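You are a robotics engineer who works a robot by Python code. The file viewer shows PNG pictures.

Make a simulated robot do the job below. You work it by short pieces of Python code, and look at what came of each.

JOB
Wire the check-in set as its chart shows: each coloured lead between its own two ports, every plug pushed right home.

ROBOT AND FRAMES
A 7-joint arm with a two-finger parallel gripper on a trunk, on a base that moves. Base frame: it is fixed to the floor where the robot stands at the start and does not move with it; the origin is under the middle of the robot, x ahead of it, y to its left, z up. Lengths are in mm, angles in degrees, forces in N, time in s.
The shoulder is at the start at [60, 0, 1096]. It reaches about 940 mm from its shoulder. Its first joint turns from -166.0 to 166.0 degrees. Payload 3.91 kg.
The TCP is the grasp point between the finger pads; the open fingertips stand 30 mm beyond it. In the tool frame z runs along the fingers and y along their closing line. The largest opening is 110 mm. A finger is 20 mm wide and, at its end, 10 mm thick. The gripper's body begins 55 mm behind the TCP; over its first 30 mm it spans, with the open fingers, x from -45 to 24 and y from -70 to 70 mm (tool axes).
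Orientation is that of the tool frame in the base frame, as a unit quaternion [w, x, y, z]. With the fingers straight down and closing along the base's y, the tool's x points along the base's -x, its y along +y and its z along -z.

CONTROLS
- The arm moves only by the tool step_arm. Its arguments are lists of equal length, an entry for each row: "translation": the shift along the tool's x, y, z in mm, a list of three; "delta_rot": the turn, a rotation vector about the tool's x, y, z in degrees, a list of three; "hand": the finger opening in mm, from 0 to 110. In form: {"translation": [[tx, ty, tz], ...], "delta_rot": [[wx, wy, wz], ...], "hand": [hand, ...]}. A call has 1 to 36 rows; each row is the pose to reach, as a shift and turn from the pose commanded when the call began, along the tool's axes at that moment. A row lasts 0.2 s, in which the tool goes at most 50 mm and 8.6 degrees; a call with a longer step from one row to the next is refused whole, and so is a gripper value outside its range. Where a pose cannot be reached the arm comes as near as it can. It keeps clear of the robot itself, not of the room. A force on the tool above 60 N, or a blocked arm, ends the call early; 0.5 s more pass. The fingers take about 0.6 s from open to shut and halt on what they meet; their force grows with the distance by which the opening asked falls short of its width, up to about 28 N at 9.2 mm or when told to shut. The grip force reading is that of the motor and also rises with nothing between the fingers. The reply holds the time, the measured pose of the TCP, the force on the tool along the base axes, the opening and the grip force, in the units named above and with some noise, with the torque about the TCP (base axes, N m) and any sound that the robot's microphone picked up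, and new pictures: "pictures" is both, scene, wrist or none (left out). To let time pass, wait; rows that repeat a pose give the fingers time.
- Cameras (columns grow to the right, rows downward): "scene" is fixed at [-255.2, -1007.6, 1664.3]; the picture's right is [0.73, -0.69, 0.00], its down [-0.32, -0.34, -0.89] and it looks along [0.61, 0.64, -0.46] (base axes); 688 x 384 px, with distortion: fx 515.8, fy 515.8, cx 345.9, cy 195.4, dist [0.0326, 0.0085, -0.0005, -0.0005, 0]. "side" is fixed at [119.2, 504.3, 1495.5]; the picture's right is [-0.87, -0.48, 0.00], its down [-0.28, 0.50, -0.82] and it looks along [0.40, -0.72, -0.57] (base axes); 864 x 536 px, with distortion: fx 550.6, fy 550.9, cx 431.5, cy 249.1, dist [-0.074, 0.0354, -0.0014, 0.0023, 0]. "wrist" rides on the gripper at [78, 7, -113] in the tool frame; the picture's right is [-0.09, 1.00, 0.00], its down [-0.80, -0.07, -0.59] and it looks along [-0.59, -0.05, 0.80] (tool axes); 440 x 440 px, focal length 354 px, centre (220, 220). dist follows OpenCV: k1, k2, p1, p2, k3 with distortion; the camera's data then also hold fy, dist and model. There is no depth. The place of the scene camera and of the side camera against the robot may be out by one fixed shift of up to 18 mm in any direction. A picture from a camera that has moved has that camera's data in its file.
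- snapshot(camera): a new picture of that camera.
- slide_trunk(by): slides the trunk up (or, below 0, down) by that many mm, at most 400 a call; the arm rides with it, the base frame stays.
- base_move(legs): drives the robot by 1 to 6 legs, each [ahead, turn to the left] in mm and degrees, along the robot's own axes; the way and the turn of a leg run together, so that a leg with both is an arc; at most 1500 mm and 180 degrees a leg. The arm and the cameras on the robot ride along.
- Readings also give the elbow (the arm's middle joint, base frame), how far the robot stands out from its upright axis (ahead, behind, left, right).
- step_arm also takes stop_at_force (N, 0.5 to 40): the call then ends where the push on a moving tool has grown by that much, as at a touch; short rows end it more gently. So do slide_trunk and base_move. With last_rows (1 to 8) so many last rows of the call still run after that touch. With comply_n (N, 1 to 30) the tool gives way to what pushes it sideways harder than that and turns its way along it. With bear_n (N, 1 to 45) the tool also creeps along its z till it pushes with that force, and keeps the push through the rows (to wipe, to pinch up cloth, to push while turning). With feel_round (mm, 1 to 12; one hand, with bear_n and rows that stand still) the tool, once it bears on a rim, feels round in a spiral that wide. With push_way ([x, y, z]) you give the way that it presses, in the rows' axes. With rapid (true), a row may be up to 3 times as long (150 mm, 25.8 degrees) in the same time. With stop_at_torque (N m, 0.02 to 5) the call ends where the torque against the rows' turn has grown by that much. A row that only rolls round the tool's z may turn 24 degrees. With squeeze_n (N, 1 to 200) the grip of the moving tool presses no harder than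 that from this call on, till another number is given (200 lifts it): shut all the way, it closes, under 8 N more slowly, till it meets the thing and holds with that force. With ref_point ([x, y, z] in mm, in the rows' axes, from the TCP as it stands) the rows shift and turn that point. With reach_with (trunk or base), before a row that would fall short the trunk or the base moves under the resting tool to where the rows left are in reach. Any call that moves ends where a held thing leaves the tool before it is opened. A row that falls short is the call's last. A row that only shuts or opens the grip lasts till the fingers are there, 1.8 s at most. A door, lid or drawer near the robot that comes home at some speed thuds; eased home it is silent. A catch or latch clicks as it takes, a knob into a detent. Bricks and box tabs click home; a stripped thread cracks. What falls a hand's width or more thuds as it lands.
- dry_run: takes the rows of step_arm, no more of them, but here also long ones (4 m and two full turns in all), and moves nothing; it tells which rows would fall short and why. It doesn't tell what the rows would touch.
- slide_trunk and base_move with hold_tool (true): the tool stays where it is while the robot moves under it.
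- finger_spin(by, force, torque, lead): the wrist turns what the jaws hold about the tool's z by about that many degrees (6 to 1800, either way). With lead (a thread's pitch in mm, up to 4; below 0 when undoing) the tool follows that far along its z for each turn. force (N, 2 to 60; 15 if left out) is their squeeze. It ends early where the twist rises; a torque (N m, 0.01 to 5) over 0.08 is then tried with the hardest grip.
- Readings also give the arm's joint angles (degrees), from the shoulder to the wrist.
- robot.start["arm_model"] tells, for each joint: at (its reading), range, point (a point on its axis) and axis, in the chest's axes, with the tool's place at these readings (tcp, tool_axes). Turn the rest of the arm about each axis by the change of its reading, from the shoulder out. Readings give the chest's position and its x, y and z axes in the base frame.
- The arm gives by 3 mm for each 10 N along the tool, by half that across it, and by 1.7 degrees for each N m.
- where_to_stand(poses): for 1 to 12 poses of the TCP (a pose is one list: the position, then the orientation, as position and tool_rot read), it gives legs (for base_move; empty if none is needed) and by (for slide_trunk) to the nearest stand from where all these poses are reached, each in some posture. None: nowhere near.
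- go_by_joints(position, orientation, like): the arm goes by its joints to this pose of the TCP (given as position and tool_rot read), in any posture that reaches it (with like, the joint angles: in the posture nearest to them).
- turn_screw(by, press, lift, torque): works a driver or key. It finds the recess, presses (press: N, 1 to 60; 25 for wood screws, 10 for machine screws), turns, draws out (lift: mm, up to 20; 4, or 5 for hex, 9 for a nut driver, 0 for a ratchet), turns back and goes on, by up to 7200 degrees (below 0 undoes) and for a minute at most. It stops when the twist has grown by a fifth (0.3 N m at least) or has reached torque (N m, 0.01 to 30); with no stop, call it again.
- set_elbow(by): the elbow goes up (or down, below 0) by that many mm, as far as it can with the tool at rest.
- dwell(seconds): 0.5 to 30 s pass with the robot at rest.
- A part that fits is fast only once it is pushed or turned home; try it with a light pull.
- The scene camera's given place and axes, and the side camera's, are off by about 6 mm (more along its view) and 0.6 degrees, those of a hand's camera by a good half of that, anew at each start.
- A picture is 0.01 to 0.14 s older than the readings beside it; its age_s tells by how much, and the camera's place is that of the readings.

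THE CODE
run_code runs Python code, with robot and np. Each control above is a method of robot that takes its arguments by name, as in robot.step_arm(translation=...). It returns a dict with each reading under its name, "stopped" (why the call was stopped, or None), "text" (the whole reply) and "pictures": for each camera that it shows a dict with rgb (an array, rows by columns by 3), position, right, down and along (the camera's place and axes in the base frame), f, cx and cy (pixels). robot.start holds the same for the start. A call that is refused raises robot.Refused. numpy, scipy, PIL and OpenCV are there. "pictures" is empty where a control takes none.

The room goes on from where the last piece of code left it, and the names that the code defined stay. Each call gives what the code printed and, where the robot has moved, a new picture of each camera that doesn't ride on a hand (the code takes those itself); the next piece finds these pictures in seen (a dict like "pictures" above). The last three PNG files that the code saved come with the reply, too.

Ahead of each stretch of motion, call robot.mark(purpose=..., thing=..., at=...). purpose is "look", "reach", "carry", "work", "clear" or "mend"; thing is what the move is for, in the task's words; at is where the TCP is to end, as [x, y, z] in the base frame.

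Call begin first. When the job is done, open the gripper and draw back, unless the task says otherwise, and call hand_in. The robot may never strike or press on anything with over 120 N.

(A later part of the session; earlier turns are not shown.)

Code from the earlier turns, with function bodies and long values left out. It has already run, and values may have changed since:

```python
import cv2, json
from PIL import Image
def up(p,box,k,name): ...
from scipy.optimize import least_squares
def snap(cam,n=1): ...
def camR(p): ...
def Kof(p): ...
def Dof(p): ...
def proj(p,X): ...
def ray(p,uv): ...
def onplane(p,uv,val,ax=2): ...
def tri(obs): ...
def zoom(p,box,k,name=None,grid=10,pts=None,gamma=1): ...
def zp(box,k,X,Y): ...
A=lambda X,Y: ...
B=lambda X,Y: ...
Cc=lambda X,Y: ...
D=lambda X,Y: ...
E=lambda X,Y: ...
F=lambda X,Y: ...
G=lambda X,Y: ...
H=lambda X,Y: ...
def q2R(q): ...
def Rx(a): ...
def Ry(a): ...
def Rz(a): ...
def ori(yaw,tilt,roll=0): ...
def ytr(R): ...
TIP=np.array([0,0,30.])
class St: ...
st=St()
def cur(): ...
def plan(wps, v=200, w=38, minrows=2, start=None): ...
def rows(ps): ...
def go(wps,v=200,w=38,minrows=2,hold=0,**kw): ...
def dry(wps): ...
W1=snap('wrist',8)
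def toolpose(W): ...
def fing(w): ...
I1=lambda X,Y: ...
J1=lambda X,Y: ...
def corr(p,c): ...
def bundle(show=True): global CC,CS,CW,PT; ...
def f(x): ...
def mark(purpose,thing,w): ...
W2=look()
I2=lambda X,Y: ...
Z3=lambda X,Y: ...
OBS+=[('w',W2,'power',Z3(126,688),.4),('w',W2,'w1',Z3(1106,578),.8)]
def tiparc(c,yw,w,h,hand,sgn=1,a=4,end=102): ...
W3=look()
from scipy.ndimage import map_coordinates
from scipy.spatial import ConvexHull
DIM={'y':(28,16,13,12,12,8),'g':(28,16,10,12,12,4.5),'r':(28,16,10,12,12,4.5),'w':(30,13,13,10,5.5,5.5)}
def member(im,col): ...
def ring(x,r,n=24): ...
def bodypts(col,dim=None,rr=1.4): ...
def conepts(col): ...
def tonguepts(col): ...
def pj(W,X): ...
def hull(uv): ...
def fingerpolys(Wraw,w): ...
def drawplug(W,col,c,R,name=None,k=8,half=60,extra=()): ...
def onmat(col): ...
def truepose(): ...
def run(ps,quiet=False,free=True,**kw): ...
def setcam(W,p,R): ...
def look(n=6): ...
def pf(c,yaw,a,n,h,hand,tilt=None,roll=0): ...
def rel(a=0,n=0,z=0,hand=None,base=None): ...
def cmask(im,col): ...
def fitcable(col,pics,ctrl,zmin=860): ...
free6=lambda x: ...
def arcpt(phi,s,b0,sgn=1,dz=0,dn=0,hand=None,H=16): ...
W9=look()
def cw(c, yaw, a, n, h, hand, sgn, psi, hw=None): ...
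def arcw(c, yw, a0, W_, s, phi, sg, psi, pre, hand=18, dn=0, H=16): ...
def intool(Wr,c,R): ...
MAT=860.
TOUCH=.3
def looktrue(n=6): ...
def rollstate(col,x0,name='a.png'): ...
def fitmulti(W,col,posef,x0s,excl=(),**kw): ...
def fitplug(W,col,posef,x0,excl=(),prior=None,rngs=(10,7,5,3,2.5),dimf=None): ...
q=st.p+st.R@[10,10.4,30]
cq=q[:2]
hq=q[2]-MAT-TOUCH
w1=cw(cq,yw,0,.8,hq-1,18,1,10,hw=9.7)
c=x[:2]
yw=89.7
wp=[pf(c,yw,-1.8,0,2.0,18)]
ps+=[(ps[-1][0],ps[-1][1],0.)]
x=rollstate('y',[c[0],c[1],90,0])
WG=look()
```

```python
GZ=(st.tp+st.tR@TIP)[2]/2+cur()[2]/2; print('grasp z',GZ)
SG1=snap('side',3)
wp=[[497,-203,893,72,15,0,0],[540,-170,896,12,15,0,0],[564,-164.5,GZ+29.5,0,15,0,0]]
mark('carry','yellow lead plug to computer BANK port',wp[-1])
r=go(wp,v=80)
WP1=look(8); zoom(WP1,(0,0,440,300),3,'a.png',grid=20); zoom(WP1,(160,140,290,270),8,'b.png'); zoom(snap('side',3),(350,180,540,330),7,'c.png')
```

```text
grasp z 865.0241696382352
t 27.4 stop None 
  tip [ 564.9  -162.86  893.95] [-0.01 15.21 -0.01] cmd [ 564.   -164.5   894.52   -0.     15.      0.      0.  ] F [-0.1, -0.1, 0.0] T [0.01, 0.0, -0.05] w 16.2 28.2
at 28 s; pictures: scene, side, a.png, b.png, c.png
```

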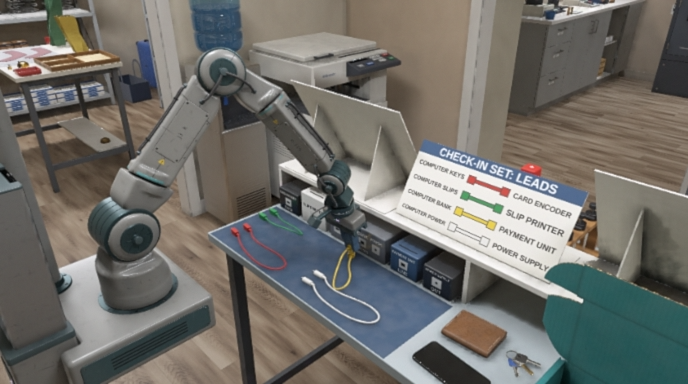

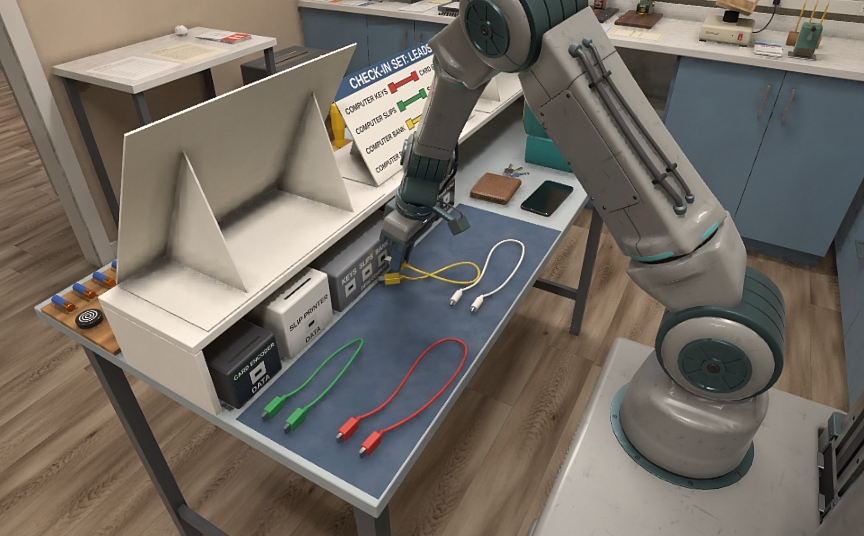

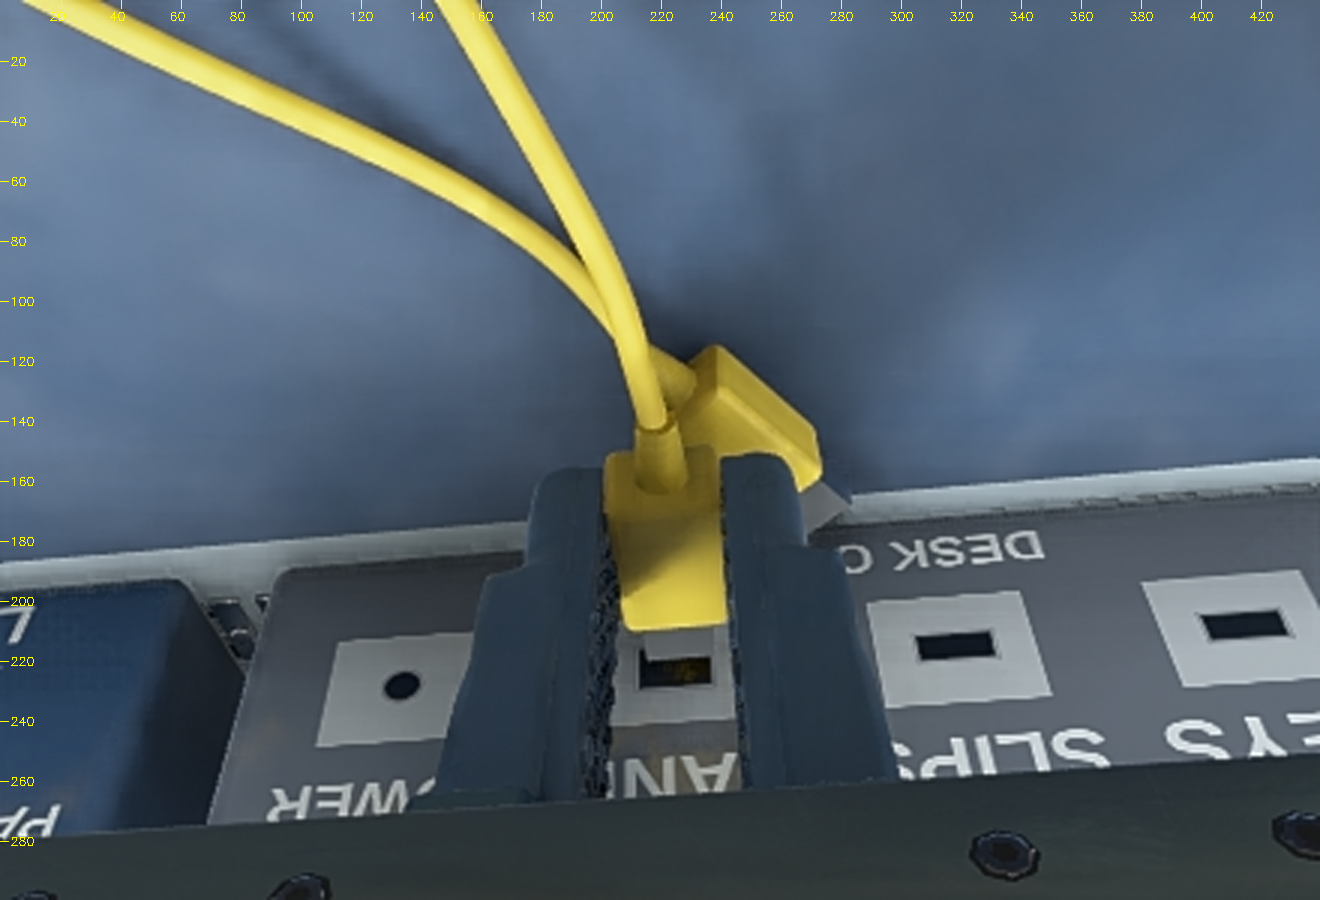

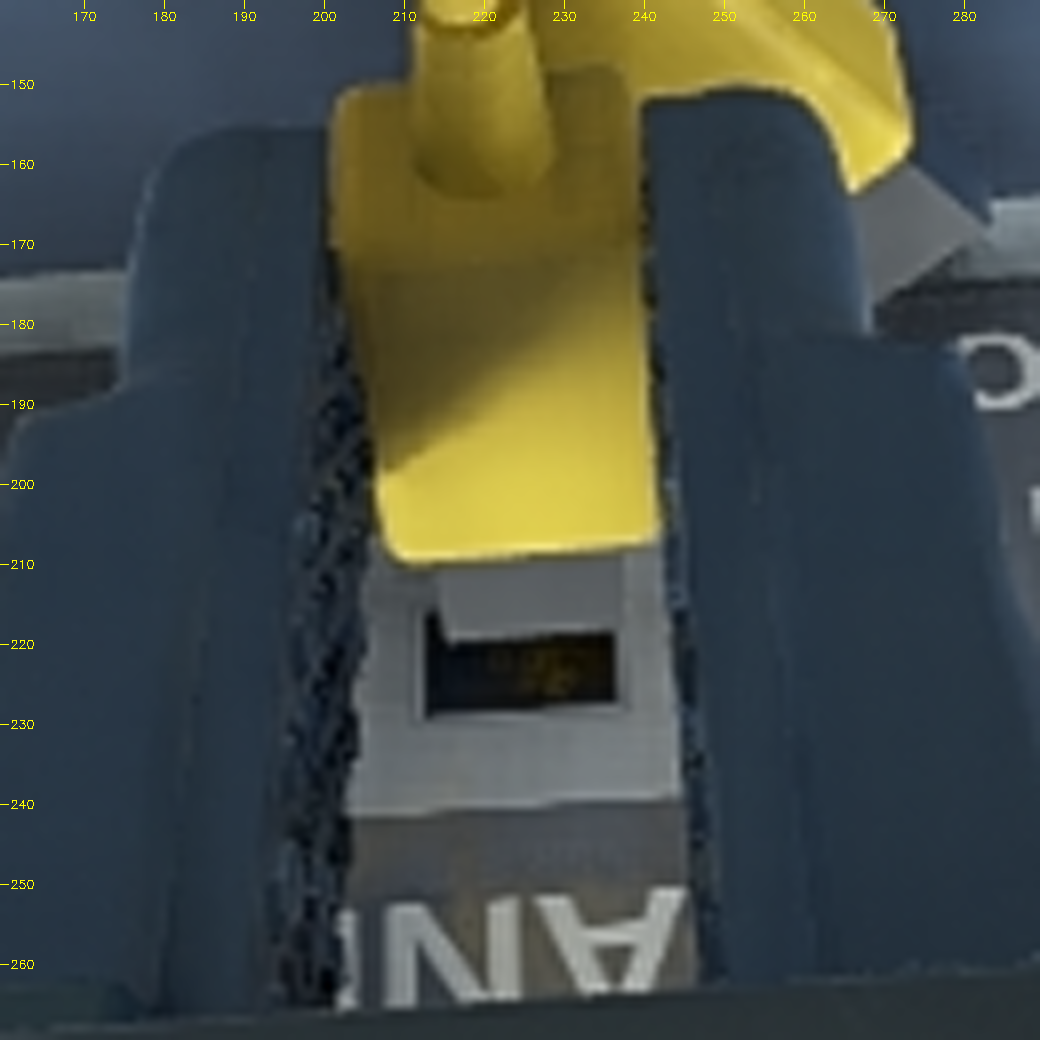

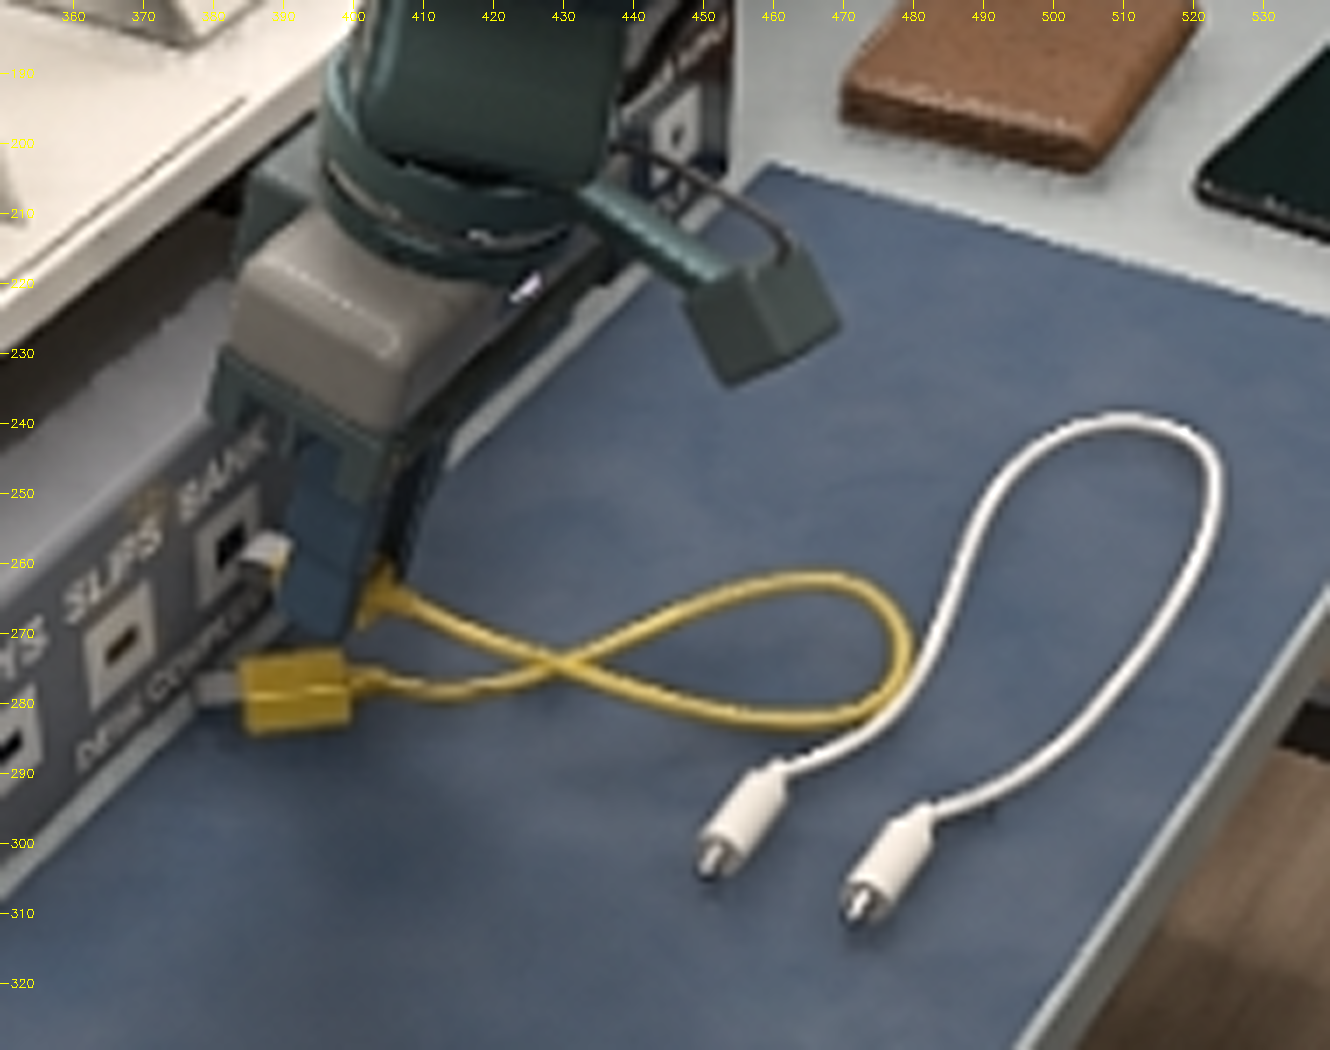

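```python
WP1t=setcam(WP1,st.p+.4*(st.tp-st.p),st.R); SP1=snap('side',4); CP1=snap('scene',4)
wp=[[540,-190,900,-4,15,0,0],[535,-238,899,-8,15,0,0]]
mark('mend','yellow lead, free plug',wp[-1])
r=go(wp,v=90)
Wa=look(); zoom(Wa,(0,0,440,300),3,'a.png',grid=20); zoom(snap('side',3),(350,180,540,330),7,'c.png')
```

```text
t 29.4 stop None 
  tip [ 534.32 -237.7   898.88] [-8.26 15.09  0.23] cmd [ 535. -238.  899.   -8.   15.    0.    0.] F [-0.3, 0.7, -0.7] T [0.0, 0.01, 0.0] w 16.2 28.0
at 29 s; pictures: scene, side, a.png, c.png
```

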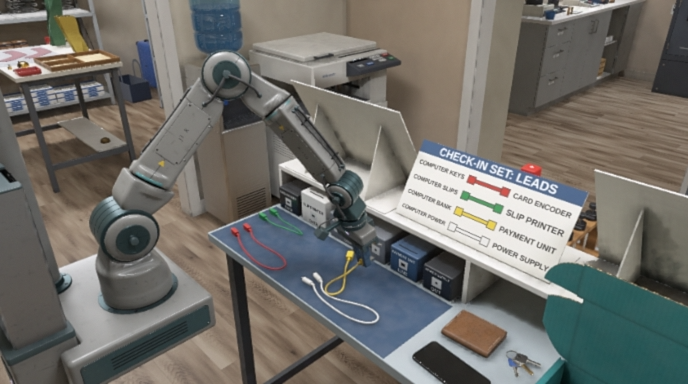

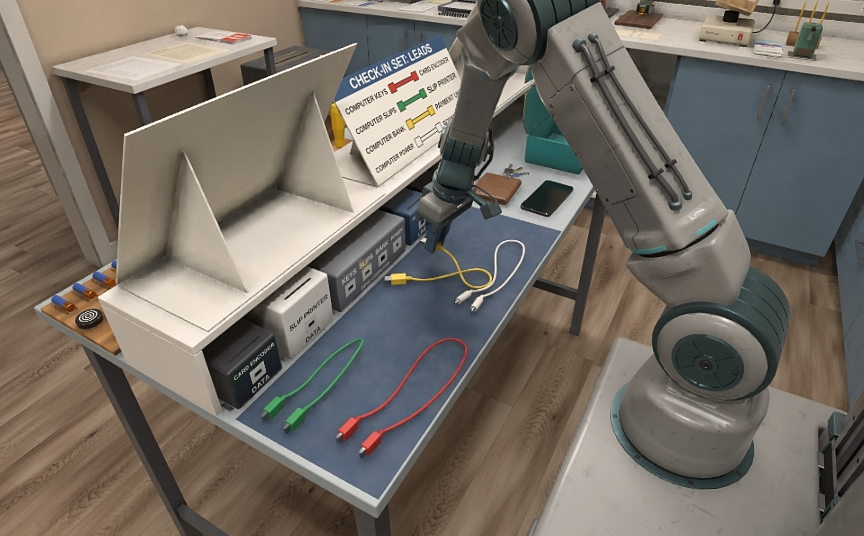

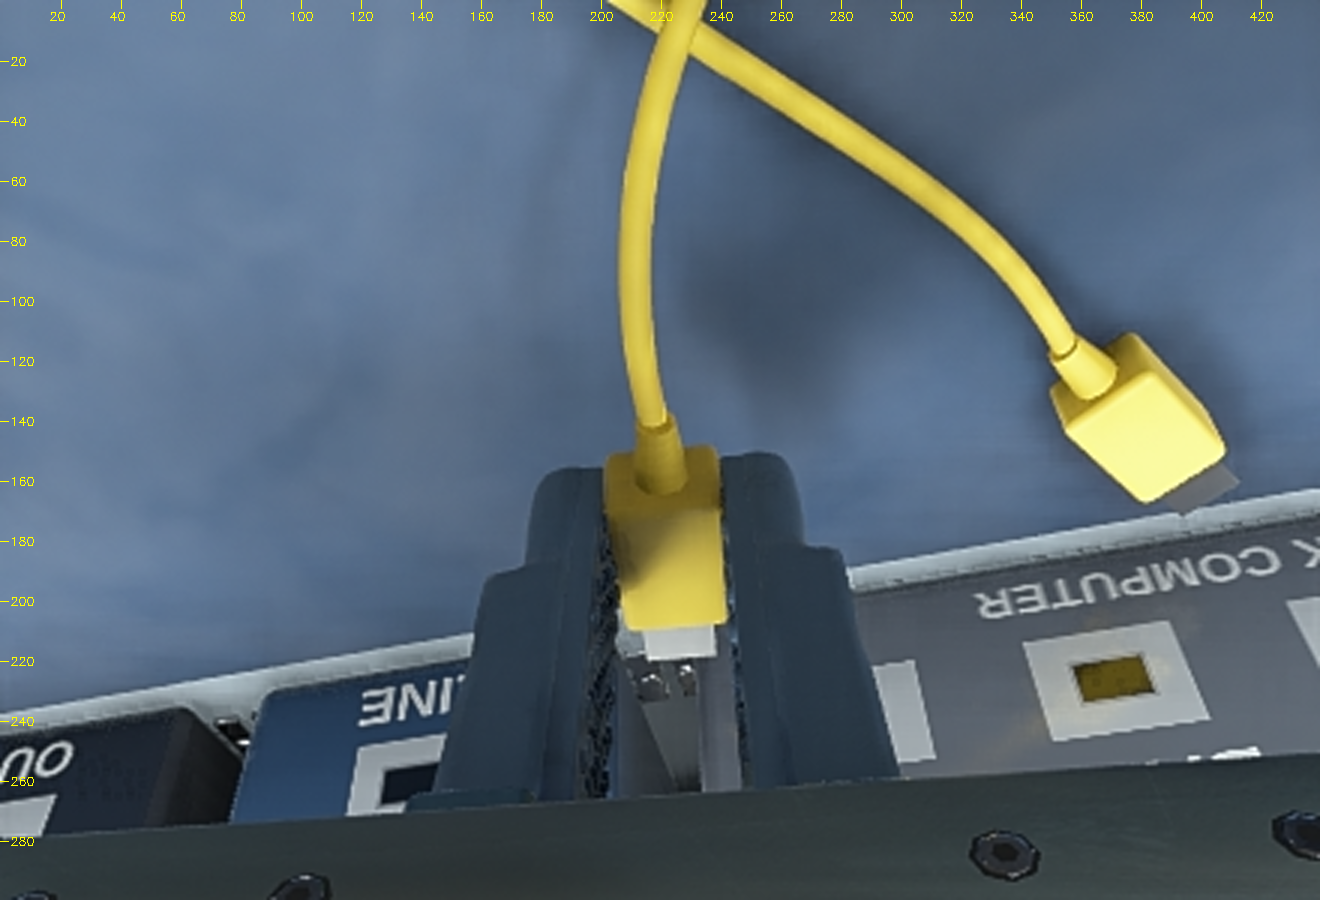

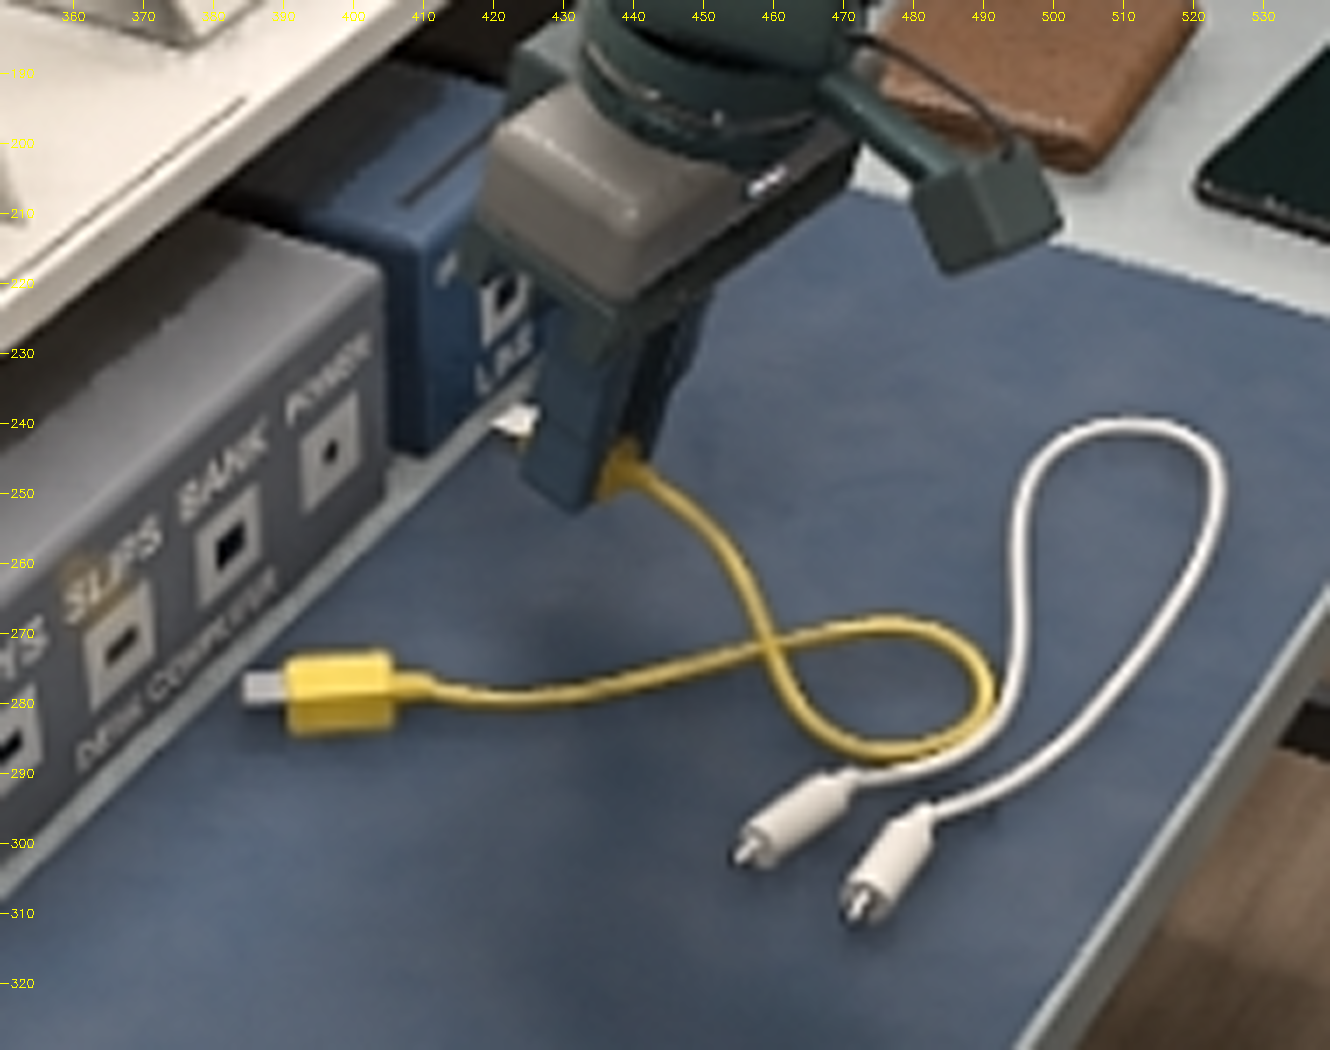

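```python
def slotc(W,guess,rad=16):
    u=np.round(guess).astype(int); g=W['rgb'].astype(np.float32)[...,2]; x0,y0=max(u[0]-rad-6,0),u[1]-rad+4
    sub=cv2.resize(g[y0:u[1]+rad-4,x0:u[0]+rad+6],None,fx=6,fy=6,interpolation=cv2.INTER_CUBIC); cy,cx=int((guess[1]-y0+.5)*6),int((guess[0]-x0+.5)*6)
    m=(sub<(np.percentile(sub,70)+sub[cy-5:cy+5,cx-5:cx+5].mean())/2).astype(np.uint8); n,l,s_,cen=cv2.connectedComponentsWithStats(m)
    return (cen[l[cy,cx]]+.5)/6-.5+[x0,y0]
Wq=corr(WP1t,CW)
for k,g in[('power',(402,686)),('slips',(957,645)),('keys',(1245,625))]:
    u=slotc(WP1t,Z3(*g)); print(k,u,onplane(Wq,u,602,0)); OBS.append(('w',WP1t,k,u,.6))
u=slotc(Wa,Z3(1114,678)); print('bank',onplane(corr(Wa,CW),u,602,0)); OBS.append(('w',Wa,'bank',u,.8))
print('pay corners',onplane(corr(Wa,CW),Z3(357,748),602,0),onplane(corr(Wa,CW),Z3(384,770),602,0))
bundle()
# joint size fit
MAT=858.
for Wr,x0,ro,w in[(W1,[520.6,-213,80],90,100),(W2,[520.6,-213,80],90,33),(W3,[505.8,-209.6,85],90,33),(W9,[500.4,-207.2,88],90,33),(WG,[491,-207.5,90],0,16.2),(Wa,[568,-163,25],0,16.2)]:
    pf_=lambda x:(np.array([x[0],x[1],MAT+(x[4] if ro else x[5])/2]),Rz(x[2])@Rx(ro))
    print(fitplug(corr(Wr,CW),'y',pf_,x0+[27,16.6,13.3],fingerpolys(Wr,w),dimf=lambda x:tuple(x[3:]),prior=lambda x:(x[3:]-[27,16.6,13.3])*.5))
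```

```text
power [133.61 228.18] [ 602.   -216.56  892.81]
slips [318.   214.86] [ 602.   -115.23  893.04]
keys [414.4  207.94] [602.   -64.38 893.18]
bank [ 602.   -164.81  893.99]
pay corners [ 602.   -325.32  881.7 ] [ 602.   -317.74  888.87]
{'w': array([-1.69, -0.96, -2.28,  0.05, -0.07, -0.03]), 's': array([-2.05,  8.89,  0.03,  0.05,  0.23,  0.4 ]), 'c': array([-2.  ,  1.45, 12.65, -0.16, -0.14, -0.39])} rms 0.7531910542662964 sd [0.41 0.41 0.57 0.1  0.1  0.14] [0.9  0.49 3.85 1.31 1.04 0.58 0.43 0.35 0.3  0.95 1.28]
enc [600.61 160.61 893.86]
prn [600.8   40.07 893.86]
keys [600.97 -65.19 893.86]
slips [ 601.05 -115.49  893.86]
bank [ 601.13 -164.9   893.86]
power [ 601.21 -215.14  893.86]
pay [ 601.37 -311.1   893.86]
psu [ 601.54 -416.34  893.86]
chart [ 653.6  -234.88  996.42]
gusset [ 637.4  -136.41  997.37]
matcorner [ 596.6  -472.12  858.15]
tc [350.83 229.11 857.16]
w1 [ 447.16 -163.36  865.22]
w2 [ 406.07 -165.06  866.72]
y1 [ 558.56 -219.9   867.97]
y1a [ 550.94 -232.87  873.19]
y1b [ 556.   -205.15  873.47]
y1c [ 569.51 -207.85  874.17]
y2 [ 519.3  -213.17  868.  ]
y2a [ 511.49 -225.68  873.89]
y2b [ 516.19 -198.39  874.12]
y2c [ 530.14 -200.67  873.98]
y2d [ 524.9  -228.15  873.54]
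(array([ 520.88, -212.89,   79.48,   27.68,   16.17,   14.11]), 0.21784293129640878, 96)
(array([ 520.51, -213.36,   79.94,   26.9 ,   17.17,   13.88]), 0.20199800317376845, 110)
(array([ 505.7 , -209.97,   85.25,   27.17,   16.89,   13.5 ]), 0.22092002967785646, 97)
(array([ 500.3 , -207.45,   88.31,   27.48,   16.66,   13.82]), 0.25672694273454655, 113)
(array([ 491.14, -207.11,   89.45,   27.59,   16.68,   13.43]), 0.3045354394419681, 71)
(array([ 562.68, -163.97,   36.88,   27.39,   16.64,   18.7 ]), 0.3973502350163722, 28)
at 29 s; pictures: none, as the robot has not moved
```

```python
DIM['y']=(27.4,16.7,13.6,12.3,11.7,8); TOUCH=2.3; PX=601.3
wp=[[555,-300,896,-1,15,0,0],[564,-311.3,GZ+29.3,0,15,0,0]]
mark('carry','yellow lead plug to payment unit port',wp[-1])
r=go(wp,v=100)
def inhand(Wg,col,x0,w):
    x,e,n=fitplug(corr(Wg,CW),col,lambda x:onmat(col)([*x,0]),x0,fingerpolys(Wg,w)); cc,Rp=onmat(col)([*x,0])
    p,Rt=toolpose(Wg); Rp=Rz(ytr(Rt)[0]); print('in hand',x,e,n,Rt.T@(cc-p)); return intool(Wg,cc,Rp)
def align(col,port,ih,name='b.png'):
    Wr=look(8); W=corr(Wr,CW); c0=st.p+st.R@ih[0]; Rp=st.R@ih[1]; L,w,h,tl,tw,th=DIM[col]
    tip=c0+Rp@[L/2+tl,0,0]; P=PT[port].copy(); P[0]=PX
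    sl=np.array([[0,a*(tw/2+.5),b*(th/2+.5)] for a in(-1,1) for b in(-1,1)]); pl=np.array([[0,a*14.1,b*12] for a in(-1,1) for b in(-1,1)])
    im=zoom(W,(175,140,275,255),10)
    for X in [c0+bodypts(col)@Rp.T,c0+tonguepts(col)@Rp.T,P+sl,P+pl]:
        cv2.polylines(im,[((hull(pj(W,X))-[175,140]+.5)*10).astype(np.int32)],True,(255,0,255),1)
    Image.fromarray(np.hstack([zoom(W,(175,140,275,255),10)[:,:800],im[:,200:800]])).save(name)
    print('tongue tip',tip,'port',P); return W,tip
IH=inhand(WG,'y',[491,-207,89.5],16.2)
Wb,tip=align('y','pay',IH); zoom(Wb,(0,0,440,300),3,'a.png',grid=20); zoom(snap('side',3),(350,180,540,330),7,'c.png')
```

```text
t 30.9 stop None 
  tip [ 564.6  -310.79  893.75] [-0.08 15.08  0.01] cmd [ 564.   -311.3   894.32   -0.     15.      0.      0.  ] F [0.4, -0.2, -0.3] T [-0.01, 0.01, -0.02] w 16.2 28.3
in hand [ 491.15 -207.23   89.43] 0.3218605584475004 71 [-4.13 -0.93 31.28]
tongue tip [ 594.55 -312.03  893.94] port [ 601.3  -311.1   893.86]
at 31 s; pictures: scene, side, b.png, a.png, c.png
```

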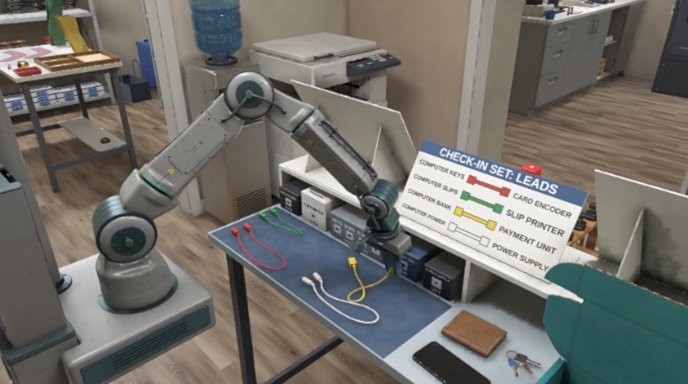

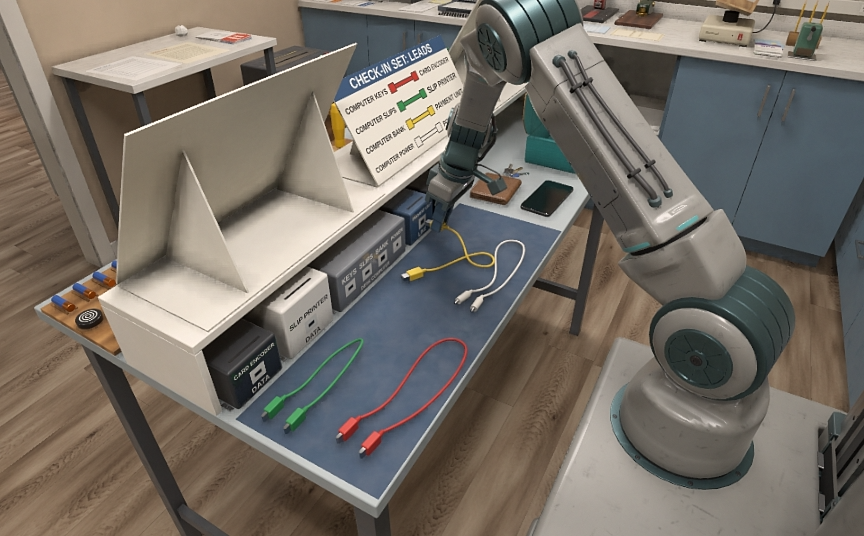

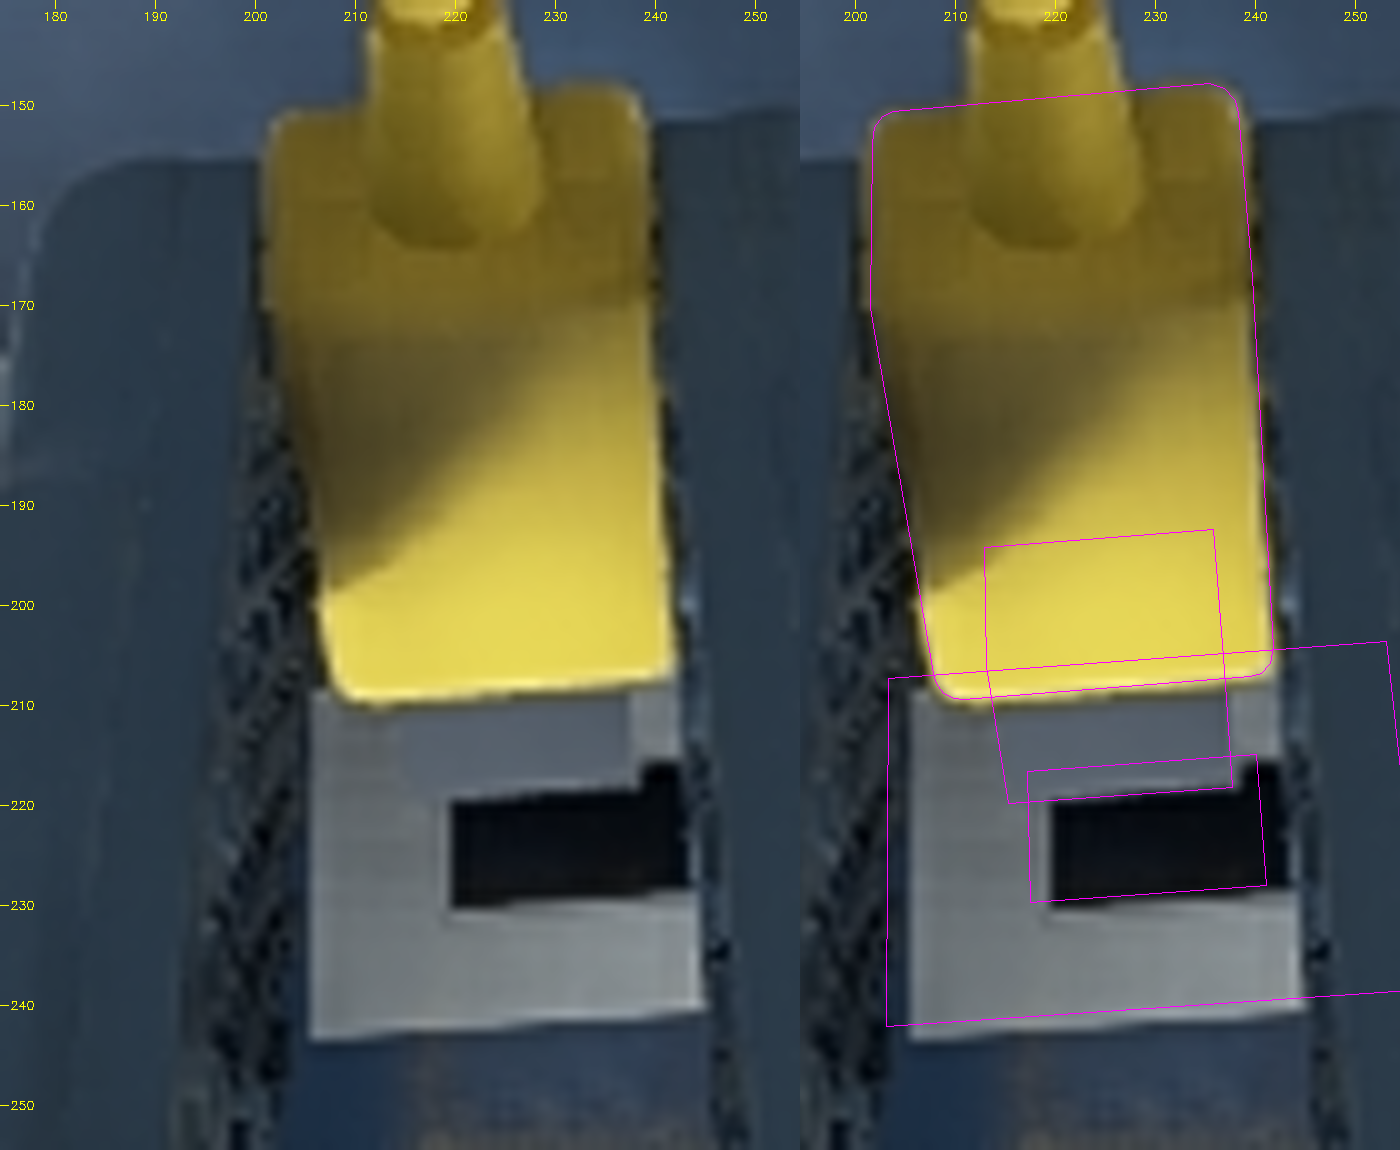

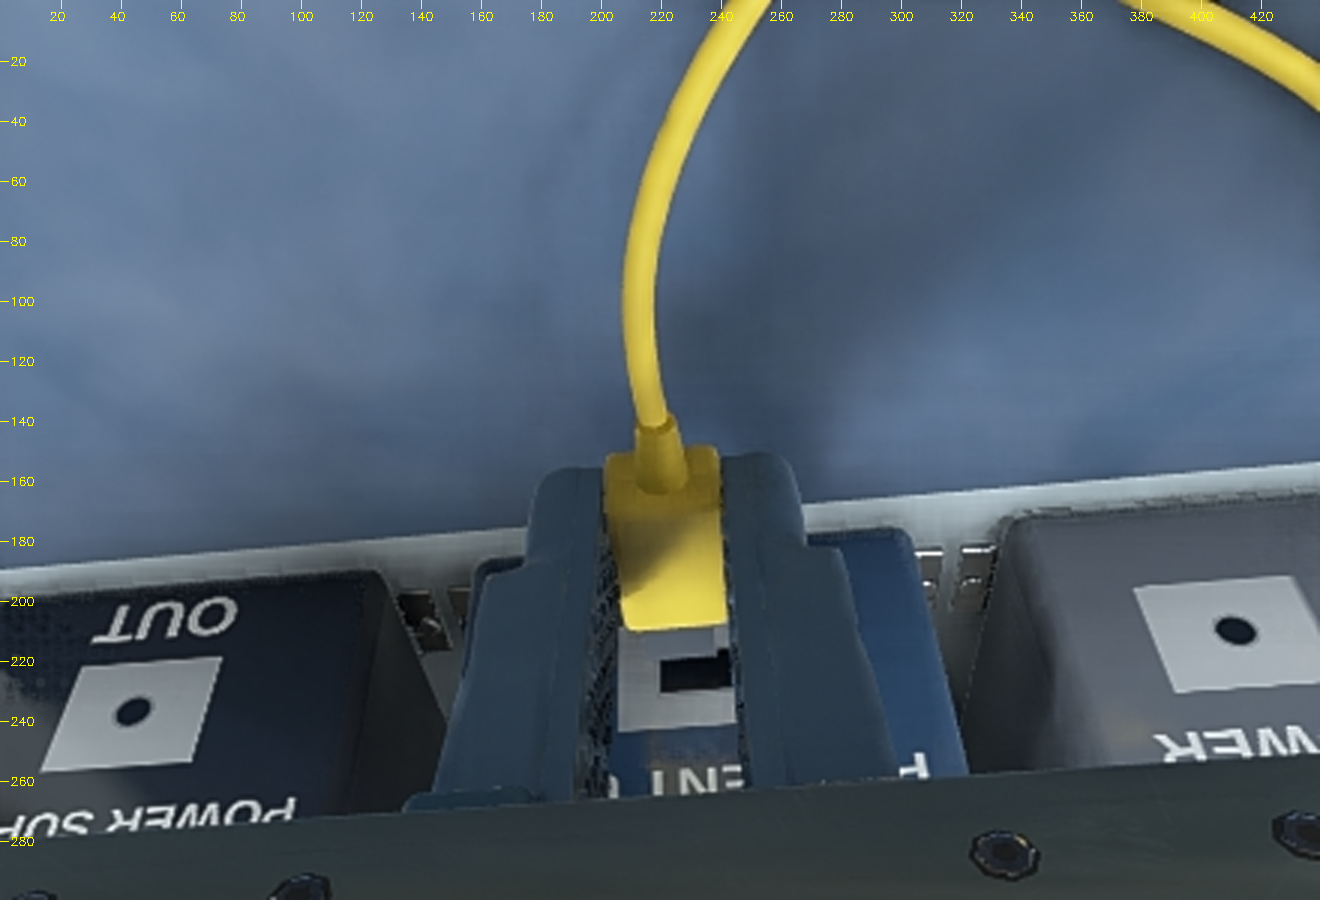

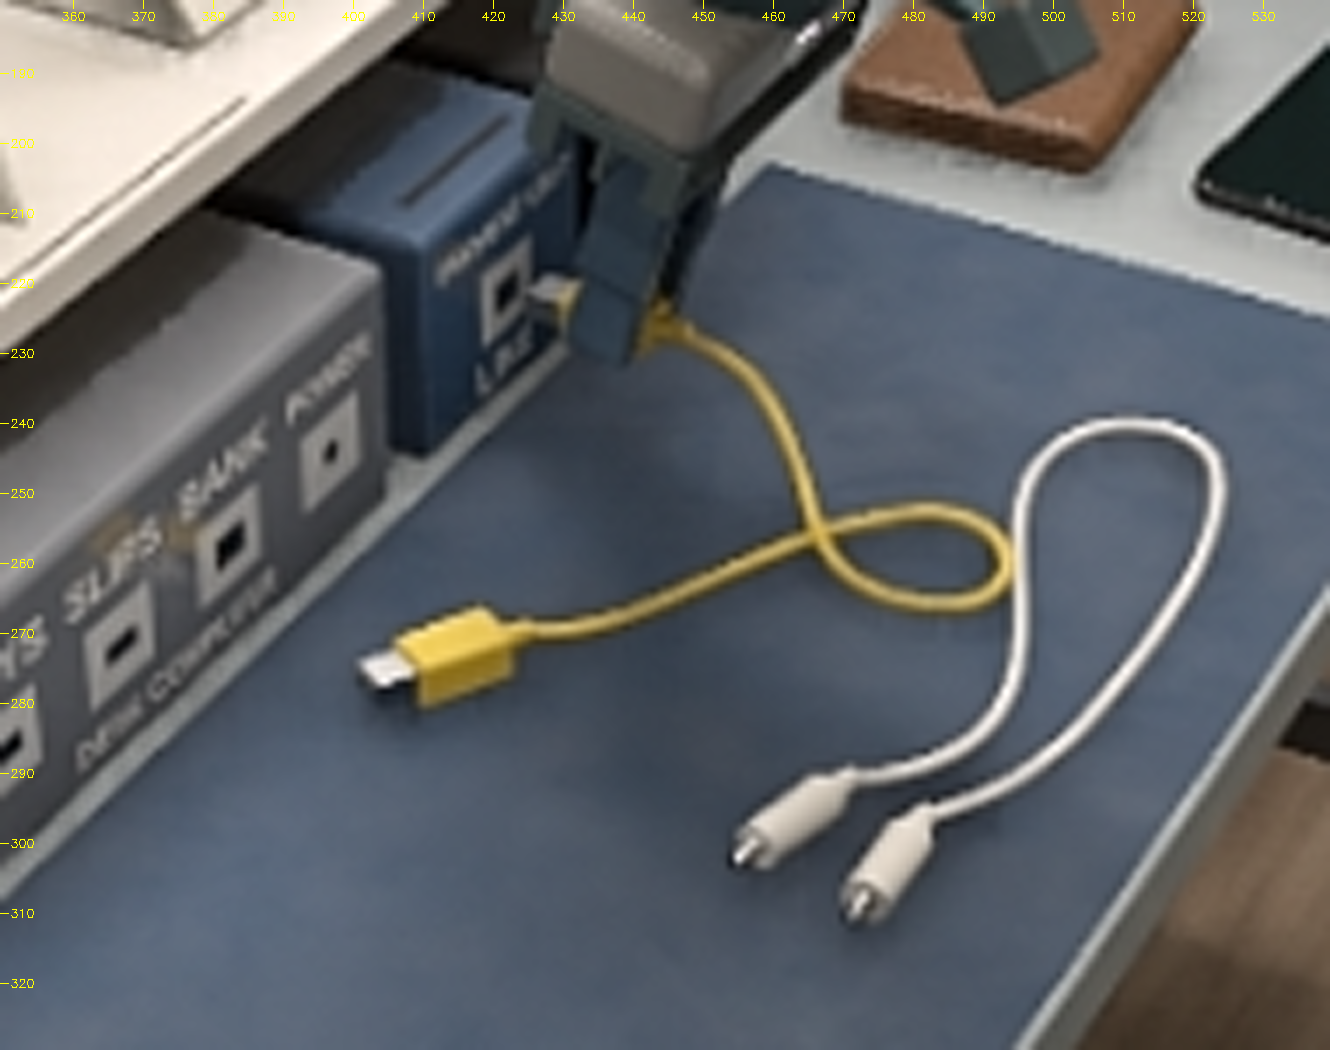

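```python
Wr=look()
for k,g in[('psu',(133,711)),('power',(1236,631))]:
    u=slotc(Wr,Z3(*g)); print(k,onplane(corr(Wr,CW),u,PX,0)); OBS.append(('w',Wr,k,u,.8))
b0=cur()
wp=[rel(3,2.2,.4,base=b0),rel(11.5,2.2,.4,base=b0)]
mark('work','yellow lead plug into payment unit port',wp[-1])
r=go(wp,v=14,stop_at_force=8,free=False)
Wb,tip=align('y','pay',IH)
```

```text
psu [ 601.3  -414.57  894.67]
power [ 601.3  -214.41  894.34]
t 32.5 stop None 
  tip [ 575.51 -309.58  894.28] [-0.17 14.78 -0.02] cmd [ 575.73 -308.9   894.49   -0.02   15.02    0.      0.  ] F [-3.4, 0.2, -2.5] T [-0.03, 0.17, -0.01] w 16.2 27.9
tongue tip [ 606.05 -309.83  894.34] port [ 601.3  -311.1   893.86]
at 32 s; pictures: scene, side, b.png
```

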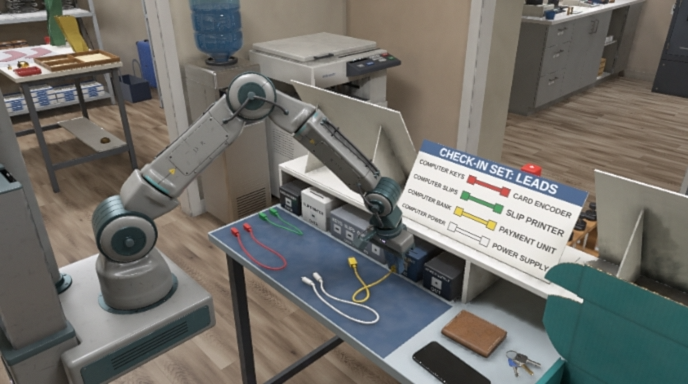

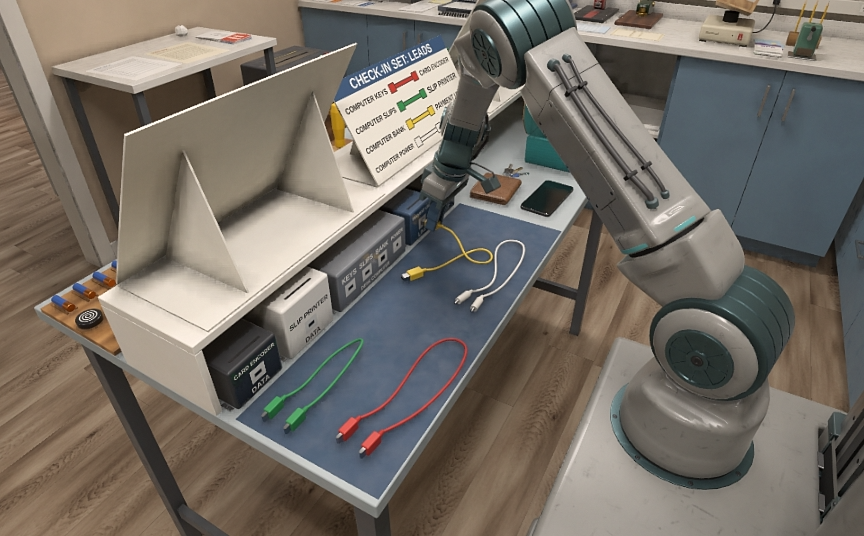

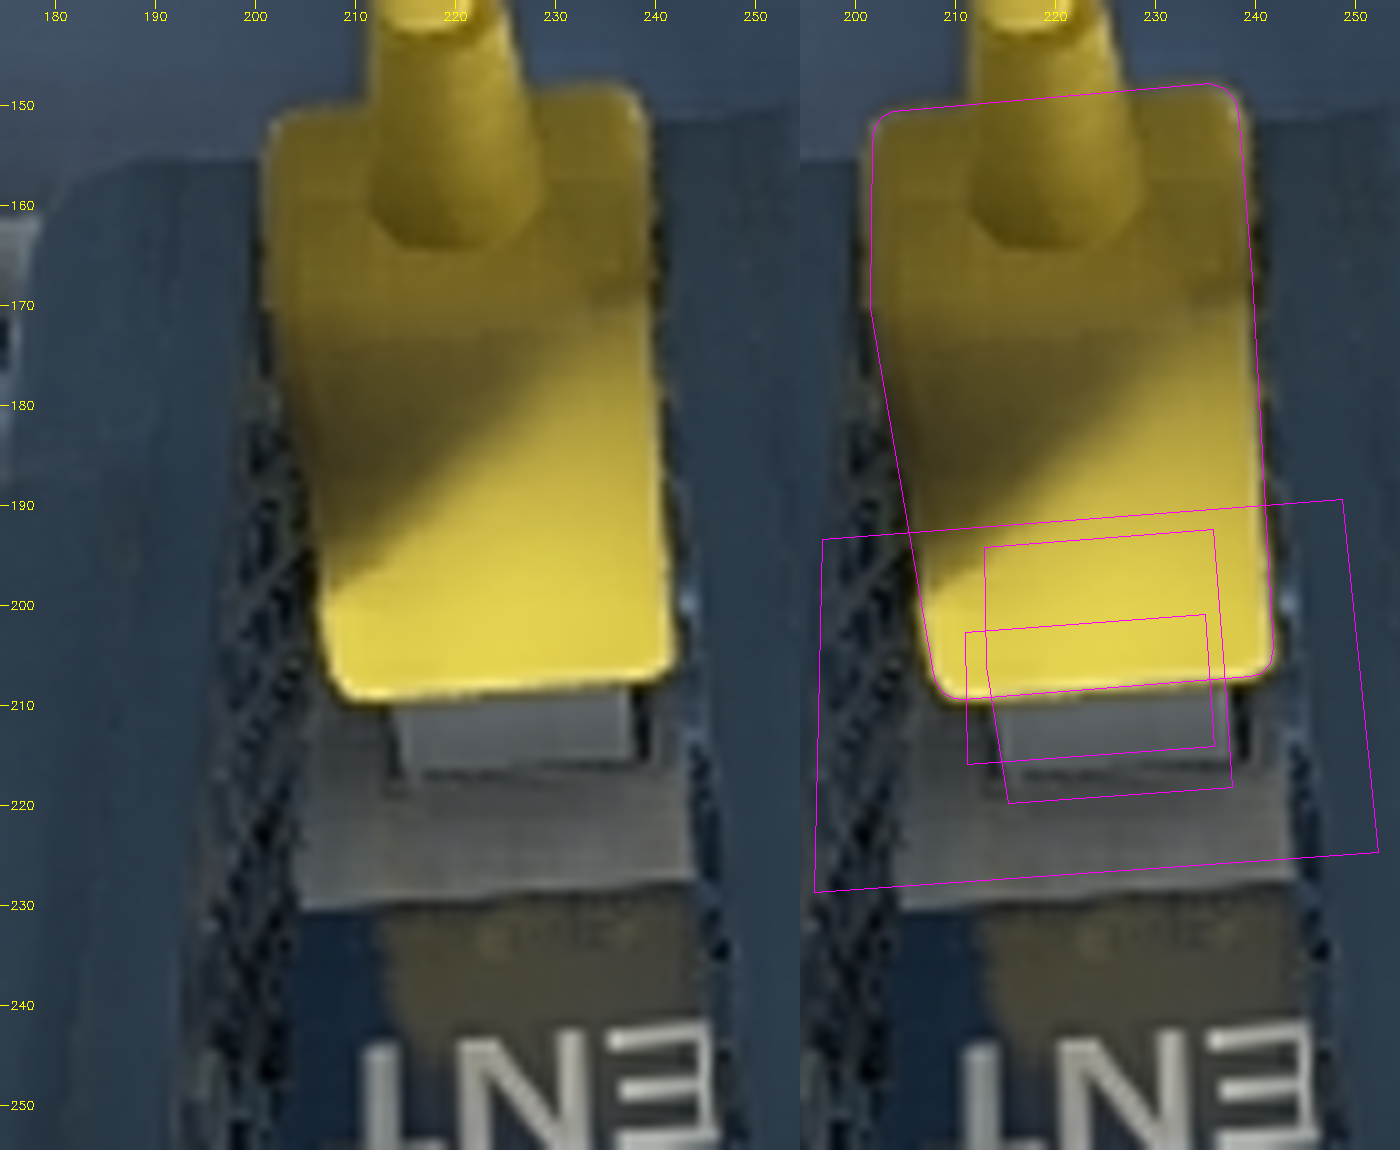

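```python
b0=cur()
wp=[rel(3,0,-.6,base=b0),rel(13,0,-.6,base=b0)]
mark('work','yellow lead plug into payment unit port',wp[-1])
r=go(wp,v=12,stop_at_force=22,free=False); print(r['text'])
Wb,tip=align('y','pay',IH); zoom(snap('side',4),(400,190,460,245),16,'c.png'); zoom(snap('scene',4),(370,235,430,290),16,'a.png')
```

```text
t 34.0 stop None 
  tip [ 580.75 -309.92  894.12] [-0.14 14.33  0.11] cmd [ 588.73 -308.9   893.89   -0.02   15.02    0.      0.  ] F [-13.2, 2.3, 1.2] T [0.06, 0.21, 0.05] w 16.2 27.8
time: 34.0
position: [573.3, -310.4, 923.2]
tool_rot: [0.125, 0.002, 0.992, 0.0]
ft_force: [-13.2, 2.3, 1.2]
torque: [0.06, 0.21, 0.05]
grip_width: 16.2
grip_force: 27.8
joint angles: [14.4, 46.8, -28.5, 92.7, 45.9, 41.0, -67.2]
elbow: [346.4, -91.1, 1330.0]
joints allow a turn about the tool's z of: [250.0, -180.0]
trunk travel left (down, up): [-541.0, 69.0]
robot x, y, heading: [1.6, -4.1, 0.1]
stands out: [602.0, 250.0, 258.0, 368.0]
chest position: [-1.2, -0.4, 1096.5]
chest axes: [[1.0, -0.0006, 0.0013], [0.0006, 1.0, -0.0002], [-0.0013, 0.0002, 1.0]]
tongue tip [ 619.05 -309.84  893.74] port [ 601.3  -311.1   893.86]
at 34 s; pictures: scene, side, b.png, c.png, a.png
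```

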